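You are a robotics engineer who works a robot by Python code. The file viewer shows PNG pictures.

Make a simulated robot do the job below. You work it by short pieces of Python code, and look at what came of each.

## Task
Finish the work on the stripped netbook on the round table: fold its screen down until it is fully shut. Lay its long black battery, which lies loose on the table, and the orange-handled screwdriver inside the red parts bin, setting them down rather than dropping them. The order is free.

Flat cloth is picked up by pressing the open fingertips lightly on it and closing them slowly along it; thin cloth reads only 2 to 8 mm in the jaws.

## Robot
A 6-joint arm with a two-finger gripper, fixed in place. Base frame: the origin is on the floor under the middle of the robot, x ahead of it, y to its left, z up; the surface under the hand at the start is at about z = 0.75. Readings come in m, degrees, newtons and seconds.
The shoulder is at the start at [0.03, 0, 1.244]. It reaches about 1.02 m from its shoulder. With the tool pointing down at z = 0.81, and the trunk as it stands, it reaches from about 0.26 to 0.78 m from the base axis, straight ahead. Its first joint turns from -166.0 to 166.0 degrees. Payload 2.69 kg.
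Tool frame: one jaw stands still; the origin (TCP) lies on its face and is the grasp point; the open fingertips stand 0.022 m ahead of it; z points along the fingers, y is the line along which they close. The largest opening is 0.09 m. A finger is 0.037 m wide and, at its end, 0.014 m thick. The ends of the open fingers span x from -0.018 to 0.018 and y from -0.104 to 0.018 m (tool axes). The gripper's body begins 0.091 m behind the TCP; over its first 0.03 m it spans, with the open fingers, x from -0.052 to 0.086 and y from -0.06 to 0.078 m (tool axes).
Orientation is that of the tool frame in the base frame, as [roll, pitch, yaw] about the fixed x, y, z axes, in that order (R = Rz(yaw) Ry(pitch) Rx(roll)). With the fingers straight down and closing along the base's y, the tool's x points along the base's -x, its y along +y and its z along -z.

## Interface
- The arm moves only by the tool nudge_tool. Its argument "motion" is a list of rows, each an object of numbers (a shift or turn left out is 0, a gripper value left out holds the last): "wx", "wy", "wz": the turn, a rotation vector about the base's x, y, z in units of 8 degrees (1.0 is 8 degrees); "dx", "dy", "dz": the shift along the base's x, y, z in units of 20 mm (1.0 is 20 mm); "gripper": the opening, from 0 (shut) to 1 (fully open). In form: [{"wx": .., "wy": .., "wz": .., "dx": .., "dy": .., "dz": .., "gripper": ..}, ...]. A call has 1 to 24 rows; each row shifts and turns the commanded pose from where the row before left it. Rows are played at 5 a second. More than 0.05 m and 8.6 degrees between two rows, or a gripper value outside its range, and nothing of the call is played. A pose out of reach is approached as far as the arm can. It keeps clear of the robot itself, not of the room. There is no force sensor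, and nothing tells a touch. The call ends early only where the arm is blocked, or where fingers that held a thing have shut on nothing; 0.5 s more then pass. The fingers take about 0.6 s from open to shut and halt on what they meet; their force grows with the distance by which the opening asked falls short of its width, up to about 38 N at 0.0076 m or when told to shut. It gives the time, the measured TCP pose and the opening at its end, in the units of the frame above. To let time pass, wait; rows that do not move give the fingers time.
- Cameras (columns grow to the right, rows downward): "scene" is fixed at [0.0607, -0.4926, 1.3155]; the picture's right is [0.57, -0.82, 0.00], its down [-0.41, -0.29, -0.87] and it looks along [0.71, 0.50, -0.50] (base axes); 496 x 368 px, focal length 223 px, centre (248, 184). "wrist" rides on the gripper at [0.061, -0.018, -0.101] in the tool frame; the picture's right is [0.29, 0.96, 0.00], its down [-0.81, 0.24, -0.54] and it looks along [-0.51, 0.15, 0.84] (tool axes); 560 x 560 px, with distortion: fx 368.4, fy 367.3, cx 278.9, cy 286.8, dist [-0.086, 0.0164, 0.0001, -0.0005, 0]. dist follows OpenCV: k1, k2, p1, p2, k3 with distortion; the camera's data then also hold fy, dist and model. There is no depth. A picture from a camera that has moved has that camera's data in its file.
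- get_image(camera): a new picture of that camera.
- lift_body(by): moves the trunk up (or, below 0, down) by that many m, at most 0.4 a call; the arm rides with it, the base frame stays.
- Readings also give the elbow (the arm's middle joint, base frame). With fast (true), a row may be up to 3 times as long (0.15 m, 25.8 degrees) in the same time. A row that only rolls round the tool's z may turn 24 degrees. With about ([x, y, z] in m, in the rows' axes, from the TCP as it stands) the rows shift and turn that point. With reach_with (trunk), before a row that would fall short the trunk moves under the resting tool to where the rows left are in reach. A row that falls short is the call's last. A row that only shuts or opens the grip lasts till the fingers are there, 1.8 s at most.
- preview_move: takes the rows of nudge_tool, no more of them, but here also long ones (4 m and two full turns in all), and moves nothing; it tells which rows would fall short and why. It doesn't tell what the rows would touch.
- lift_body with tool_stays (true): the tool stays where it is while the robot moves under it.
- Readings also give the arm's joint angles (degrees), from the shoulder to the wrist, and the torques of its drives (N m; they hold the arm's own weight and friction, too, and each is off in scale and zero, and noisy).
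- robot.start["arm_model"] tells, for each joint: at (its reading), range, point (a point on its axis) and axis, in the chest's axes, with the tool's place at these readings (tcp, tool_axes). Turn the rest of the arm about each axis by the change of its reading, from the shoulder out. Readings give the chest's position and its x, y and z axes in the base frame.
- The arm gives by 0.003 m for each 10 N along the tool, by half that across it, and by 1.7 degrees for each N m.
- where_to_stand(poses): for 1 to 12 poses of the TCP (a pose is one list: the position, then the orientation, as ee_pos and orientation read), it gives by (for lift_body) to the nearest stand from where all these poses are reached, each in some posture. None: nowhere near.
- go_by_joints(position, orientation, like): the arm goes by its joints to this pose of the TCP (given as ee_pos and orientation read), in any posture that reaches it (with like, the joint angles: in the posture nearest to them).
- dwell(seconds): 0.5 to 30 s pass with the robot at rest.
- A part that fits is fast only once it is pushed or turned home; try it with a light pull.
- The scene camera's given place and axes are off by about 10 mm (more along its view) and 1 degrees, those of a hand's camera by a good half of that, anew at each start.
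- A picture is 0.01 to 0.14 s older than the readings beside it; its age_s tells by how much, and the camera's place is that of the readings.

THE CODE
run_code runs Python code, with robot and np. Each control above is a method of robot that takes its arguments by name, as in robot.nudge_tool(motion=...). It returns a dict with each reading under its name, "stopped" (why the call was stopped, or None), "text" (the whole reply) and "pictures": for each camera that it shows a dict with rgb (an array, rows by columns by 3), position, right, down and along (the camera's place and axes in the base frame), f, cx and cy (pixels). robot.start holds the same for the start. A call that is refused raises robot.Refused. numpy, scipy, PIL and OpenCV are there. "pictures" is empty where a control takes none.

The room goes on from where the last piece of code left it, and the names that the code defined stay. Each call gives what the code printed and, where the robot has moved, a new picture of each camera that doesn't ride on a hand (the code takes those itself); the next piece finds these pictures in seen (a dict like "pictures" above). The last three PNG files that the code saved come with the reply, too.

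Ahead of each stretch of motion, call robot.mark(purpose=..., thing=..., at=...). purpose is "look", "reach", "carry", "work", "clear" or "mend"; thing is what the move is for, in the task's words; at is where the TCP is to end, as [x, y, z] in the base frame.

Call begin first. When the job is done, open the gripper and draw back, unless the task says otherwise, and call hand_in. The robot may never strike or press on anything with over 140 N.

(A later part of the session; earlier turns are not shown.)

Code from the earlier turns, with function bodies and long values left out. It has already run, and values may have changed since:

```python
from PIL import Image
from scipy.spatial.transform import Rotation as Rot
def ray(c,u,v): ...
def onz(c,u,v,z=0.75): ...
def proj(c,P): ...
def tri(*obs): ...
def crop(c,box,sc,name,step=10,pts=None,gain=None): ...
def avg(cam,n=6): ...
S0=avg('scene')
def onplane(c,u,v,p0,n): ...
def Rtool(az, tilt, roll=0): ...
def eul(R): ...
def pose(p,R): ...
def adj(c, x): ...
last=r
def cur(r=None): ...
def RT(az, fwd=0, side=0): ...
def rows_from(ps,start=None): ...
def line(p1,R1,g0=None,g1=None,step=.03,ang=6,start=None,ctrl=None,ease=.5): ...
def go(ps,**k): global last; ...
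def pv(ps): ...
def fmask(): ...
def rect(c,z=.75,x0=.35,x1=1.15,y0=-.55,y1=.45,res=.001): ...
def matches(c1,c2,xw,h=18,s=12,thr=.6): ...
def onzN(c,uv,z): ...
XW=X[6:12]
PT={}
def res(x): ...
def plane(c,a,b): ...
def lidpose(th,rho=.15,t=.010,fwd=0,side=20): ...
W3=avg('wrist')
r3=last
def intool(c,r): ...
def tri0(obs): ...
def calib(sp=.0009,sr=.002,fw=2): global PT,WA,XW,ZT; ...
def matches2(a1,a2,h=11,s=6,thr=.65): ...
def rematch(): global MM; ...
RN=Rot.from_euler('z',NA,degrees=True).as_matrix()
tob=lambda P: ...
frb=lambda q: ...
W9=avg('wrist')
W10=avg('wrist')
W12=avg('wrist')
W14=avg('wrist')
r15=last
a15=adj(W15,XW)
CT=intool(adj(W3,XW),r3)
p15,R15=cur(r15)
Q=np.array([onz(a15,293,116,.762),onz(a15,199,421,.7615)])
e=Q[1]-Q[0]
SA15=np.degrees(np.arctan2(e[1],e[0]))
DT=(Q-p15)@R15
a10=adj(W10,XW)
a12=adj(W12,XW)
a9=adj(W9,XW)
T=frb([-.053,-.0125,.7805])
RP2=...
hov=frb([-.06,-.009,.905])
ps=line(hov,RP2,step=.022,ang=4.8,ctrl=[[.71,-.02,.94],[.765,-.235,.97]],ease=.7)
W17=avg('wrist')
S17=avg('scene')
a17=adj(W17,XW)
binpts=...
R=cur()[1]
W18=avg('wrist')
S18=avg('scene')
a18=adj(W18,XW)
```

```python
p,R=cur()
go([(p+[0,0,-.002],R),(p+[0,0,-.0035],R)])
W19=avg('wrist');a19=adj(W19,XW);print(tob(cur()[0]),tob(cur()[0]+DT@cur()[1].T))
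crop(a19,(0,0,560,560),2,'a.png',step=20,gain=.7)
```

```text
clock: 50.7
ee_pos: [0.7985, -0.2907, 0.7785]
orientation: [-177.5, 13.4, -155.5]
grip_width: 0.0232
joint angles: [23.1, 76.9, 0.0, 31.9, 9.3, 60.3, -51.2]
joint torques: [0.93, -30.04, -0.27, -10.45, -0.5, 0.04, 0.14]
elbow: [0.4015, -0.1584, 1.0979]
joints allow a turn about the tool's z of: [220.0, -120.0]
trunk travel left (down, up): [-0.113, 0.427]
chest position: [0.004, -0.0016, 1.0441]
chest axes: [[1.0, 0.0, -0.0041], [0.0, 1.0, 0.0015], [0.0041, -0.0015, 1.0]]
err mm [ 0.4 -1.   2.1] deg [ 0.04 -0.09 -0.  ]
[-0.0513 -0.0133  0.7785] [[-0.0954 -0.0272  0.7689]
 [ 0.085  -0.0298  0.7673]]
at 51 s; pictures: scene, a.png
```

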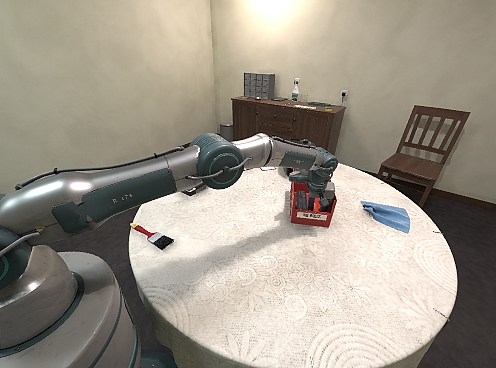

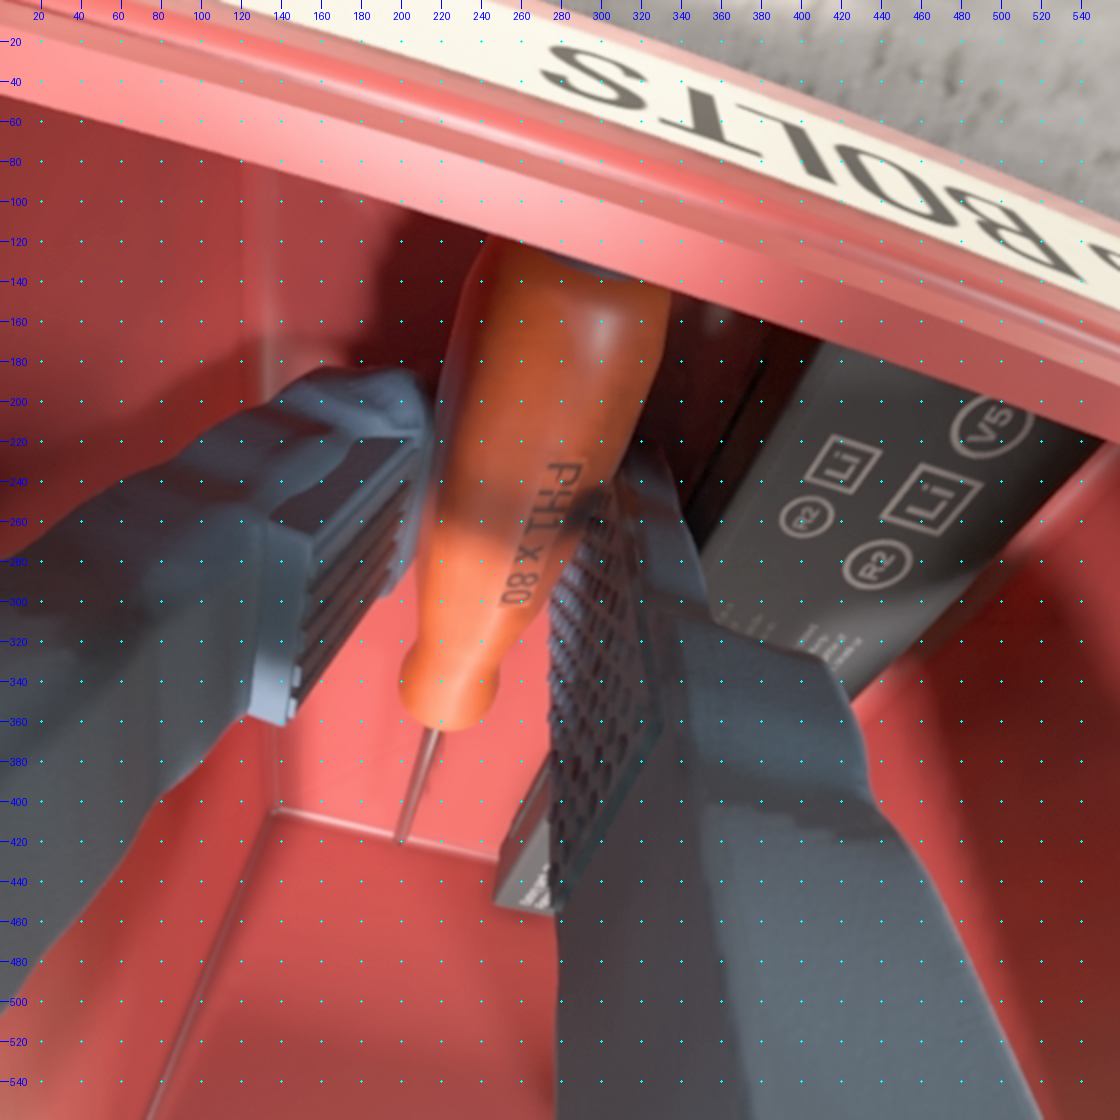

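```python
robot.mark(purpose='clear',thing='orange-handled screwdriver',at=[.70,-.27,1.0])
p,R=cur()
go([(p,R,.25),(p,R,.30),(p,R,.36)])
W20=avg('wrist');a20=adj(W20,XW)
crop(a20,(0,0,560,560),2,'a.png',step=20,gain=.7)
```

```text
clock: 52.1
ee_pos: [0.798, -0.2908, 0.7786]
orientation: [-177.3, 13.8, -155.5]
grip_width: 0.0322
joint angles: [23.1, 76.3, 0.0, 33.2, 9.6, 59.3, -51.4]
joint torques: [-0.07, -29.66, 0.22, -9.31, -0.28, 0.35, 0.09]
elbow: [0.4017, -0.1587, 1.1021]
joints allow a turn about the tool's z of: [220.0, -120.0]
trunk travel left (down, up): [-0.113, 0.427]
chest position: [0.0038, -0.0017, 1.0441]
chest axes: [[1.0, -0.0001, -0.004], [0.0001, 1.0, 0.0016], [0.004, -0.0016, 1.0]]
err mm [-0.5 -0.1  0.1] deg [-0.01 -0.44 -0.05]
at 52 s; pictures: scene, a.png
```

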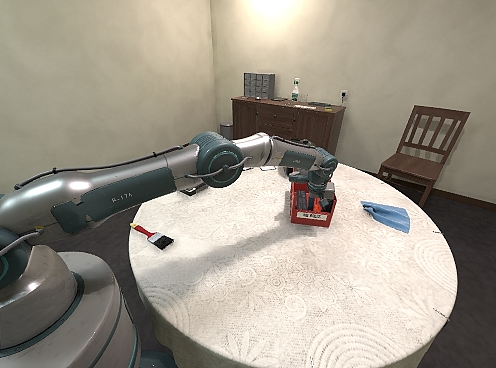

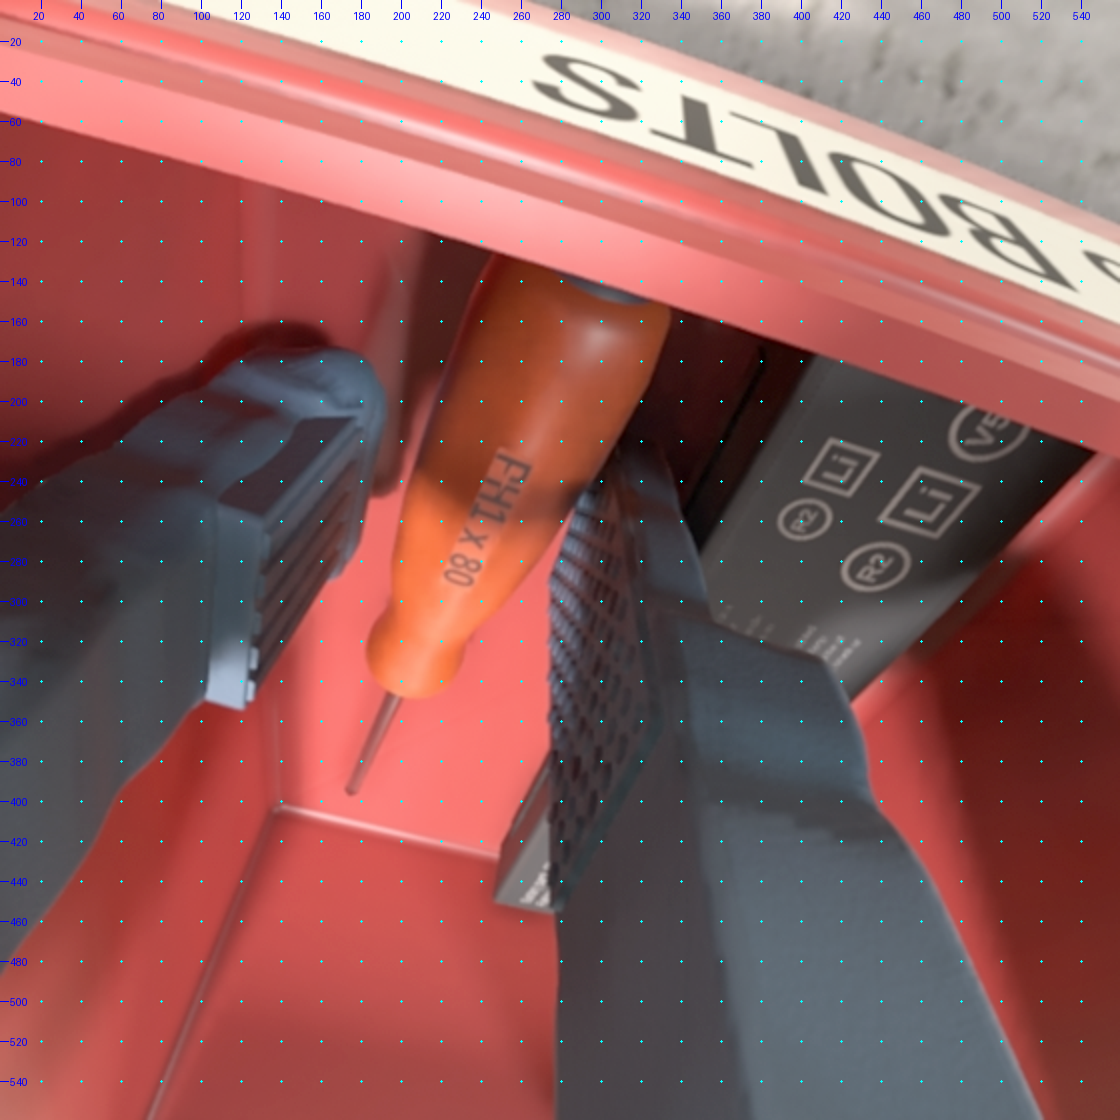

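```python
p,R=cur();up=frb([-.063,-.002,.92])
ps=[(p+(up-p)*s,R,.36) for s in (.05,.13,.25,.41,.6,.8,1)]
end=np.array([.64,-.25,1.02])
ps+=line(end,RT(20,5,0),.36,1,step=.028,start=(up,R),ctrl=[up+[-.01,0,.09]],ease=.2)
robot.mark(purpose='clear',thing='orange-handled screwdriver',at=[float(v) for v in end])
go(ps)
W21=avg('wrist');S21=avg('scene')
crop(W21,(0,0,560,560),2,'a.png',step=40,gain=.8)
Image.fromarray(np.concatenate([s['rgb'][130:260,120:420] for s in (S0,S21)],0)).resize((1500,1300),Image.BICUBIC).save('b.png')
crop(W14,(20,400,240,550),5,'c.png',step=40,gain=.7)
```

```text
clock: 56.1
ee_pos: [0.6397, -0.2515, 1.0187]
orientation: [179.9, 4.9, -160.0]
grip_width: 0.0895
joint angles: [23.6, 36.7, 0.0, 72.7, 3.8, 67.1, -45.1]
joint torques: [0.5, -24.23, 0.2, -11.08, -0.46, 0.36, 0.08]
elbow: [0.281, -0.1075, 1.3469]
joints allow a turn about the tool's z of: [210.0, -120.0]
trunk travel left (down, up): [-0.113, 0.427]
chest position: [0.0034, -0.0024, 1.044]
chest axes: [[1.0, 0.0, -0.0034], [0.0, 1.0, 0.0013], [0.0034, -0.0013, 1.0]]
err mm [-0.3 -1.5 -1.3] deg [0.06 0.13 0.01]
at 56 s; pictures: scene, a.png, b.png, c.png
```

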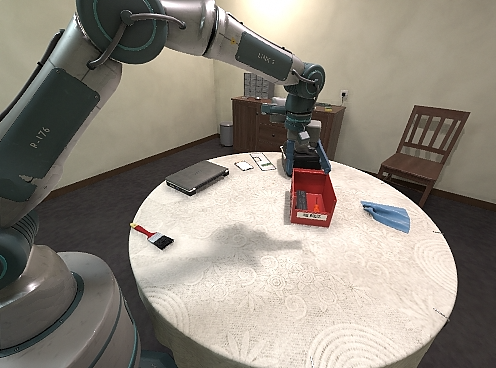

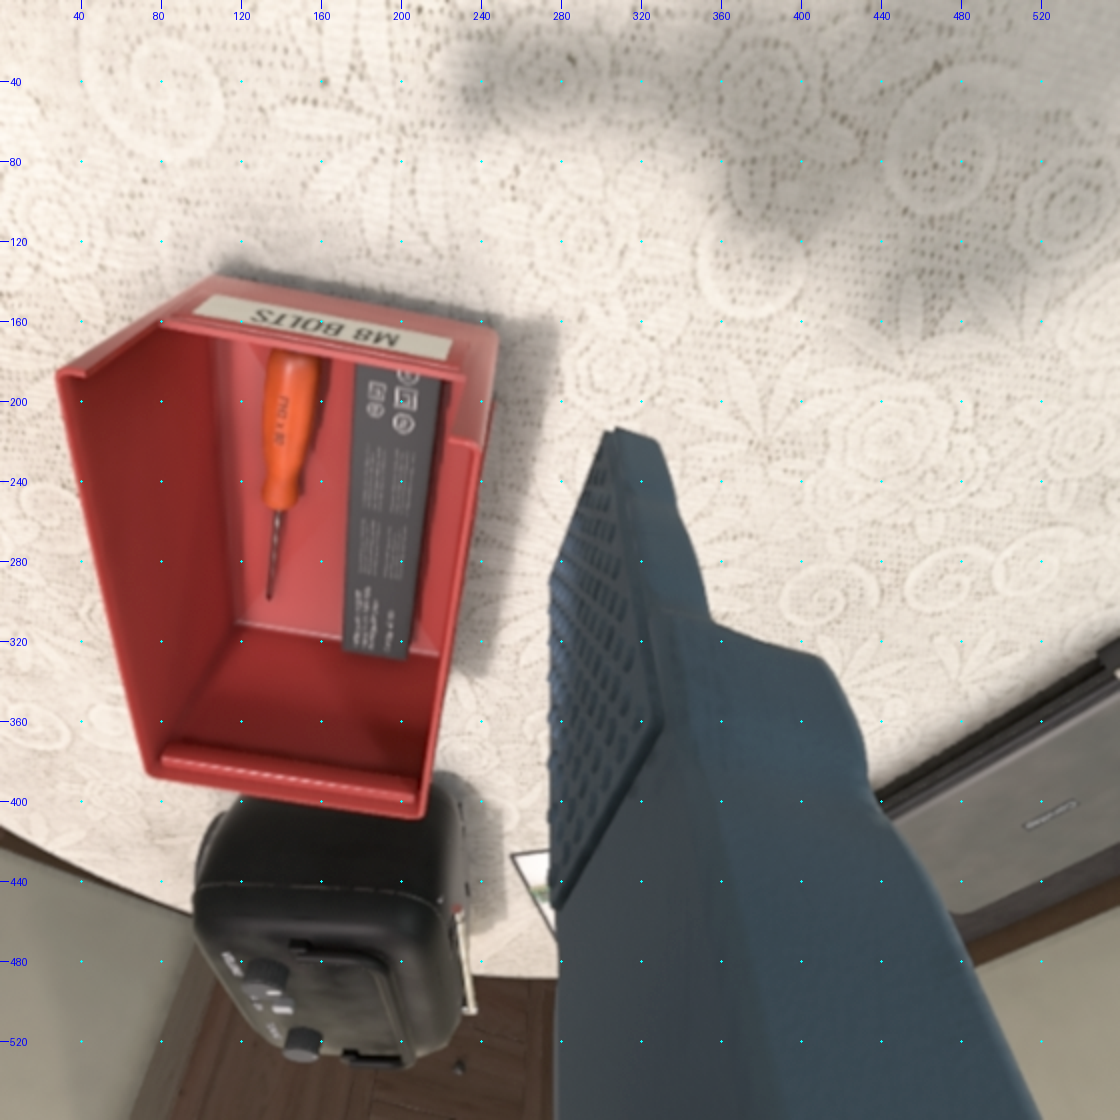

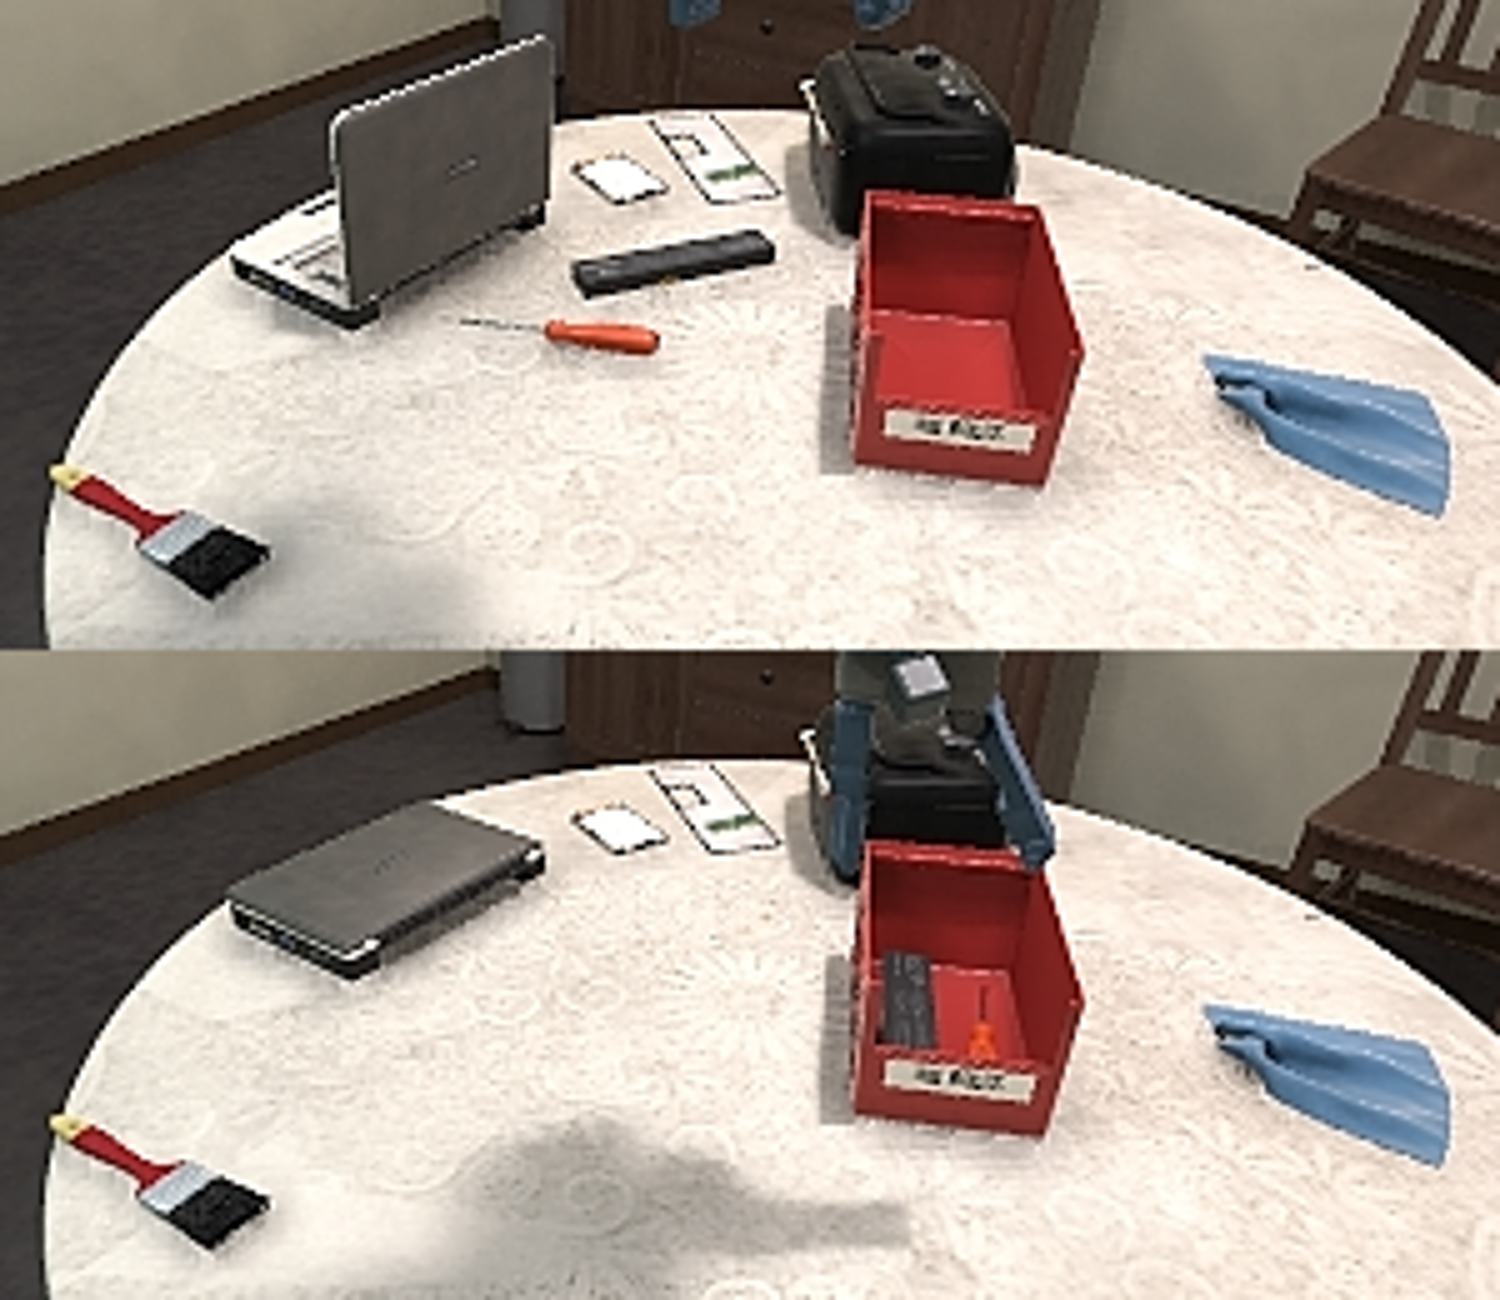

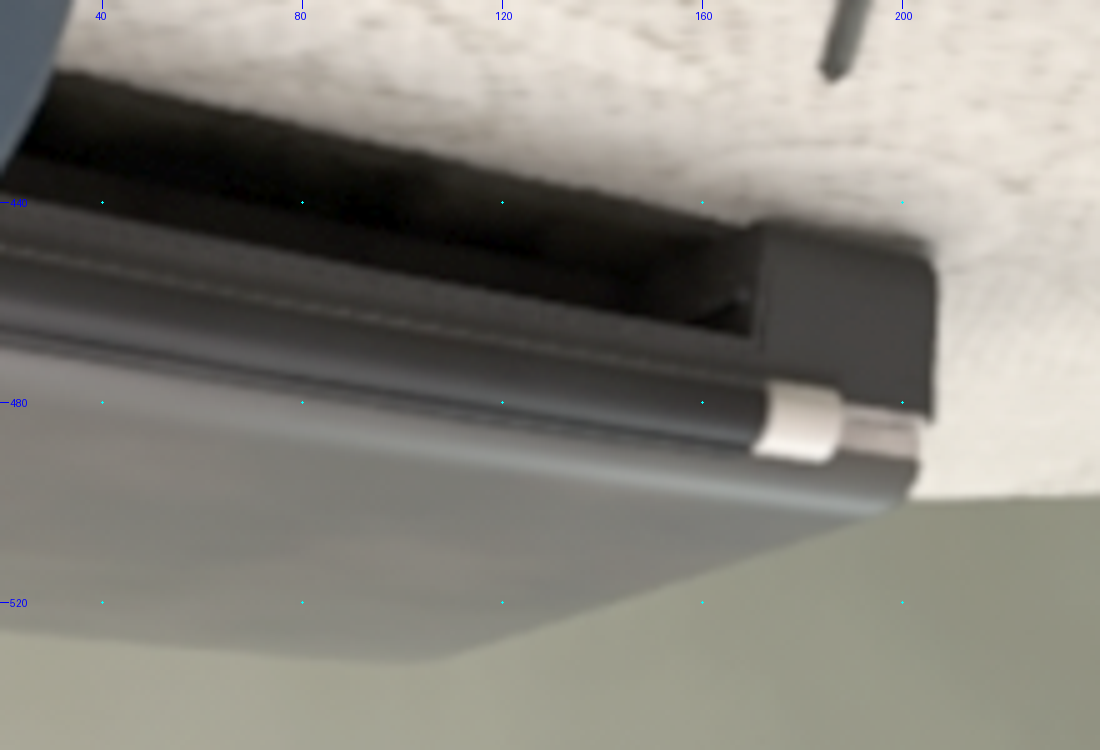

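Request:
hand_in()

```text
Handed in.
```

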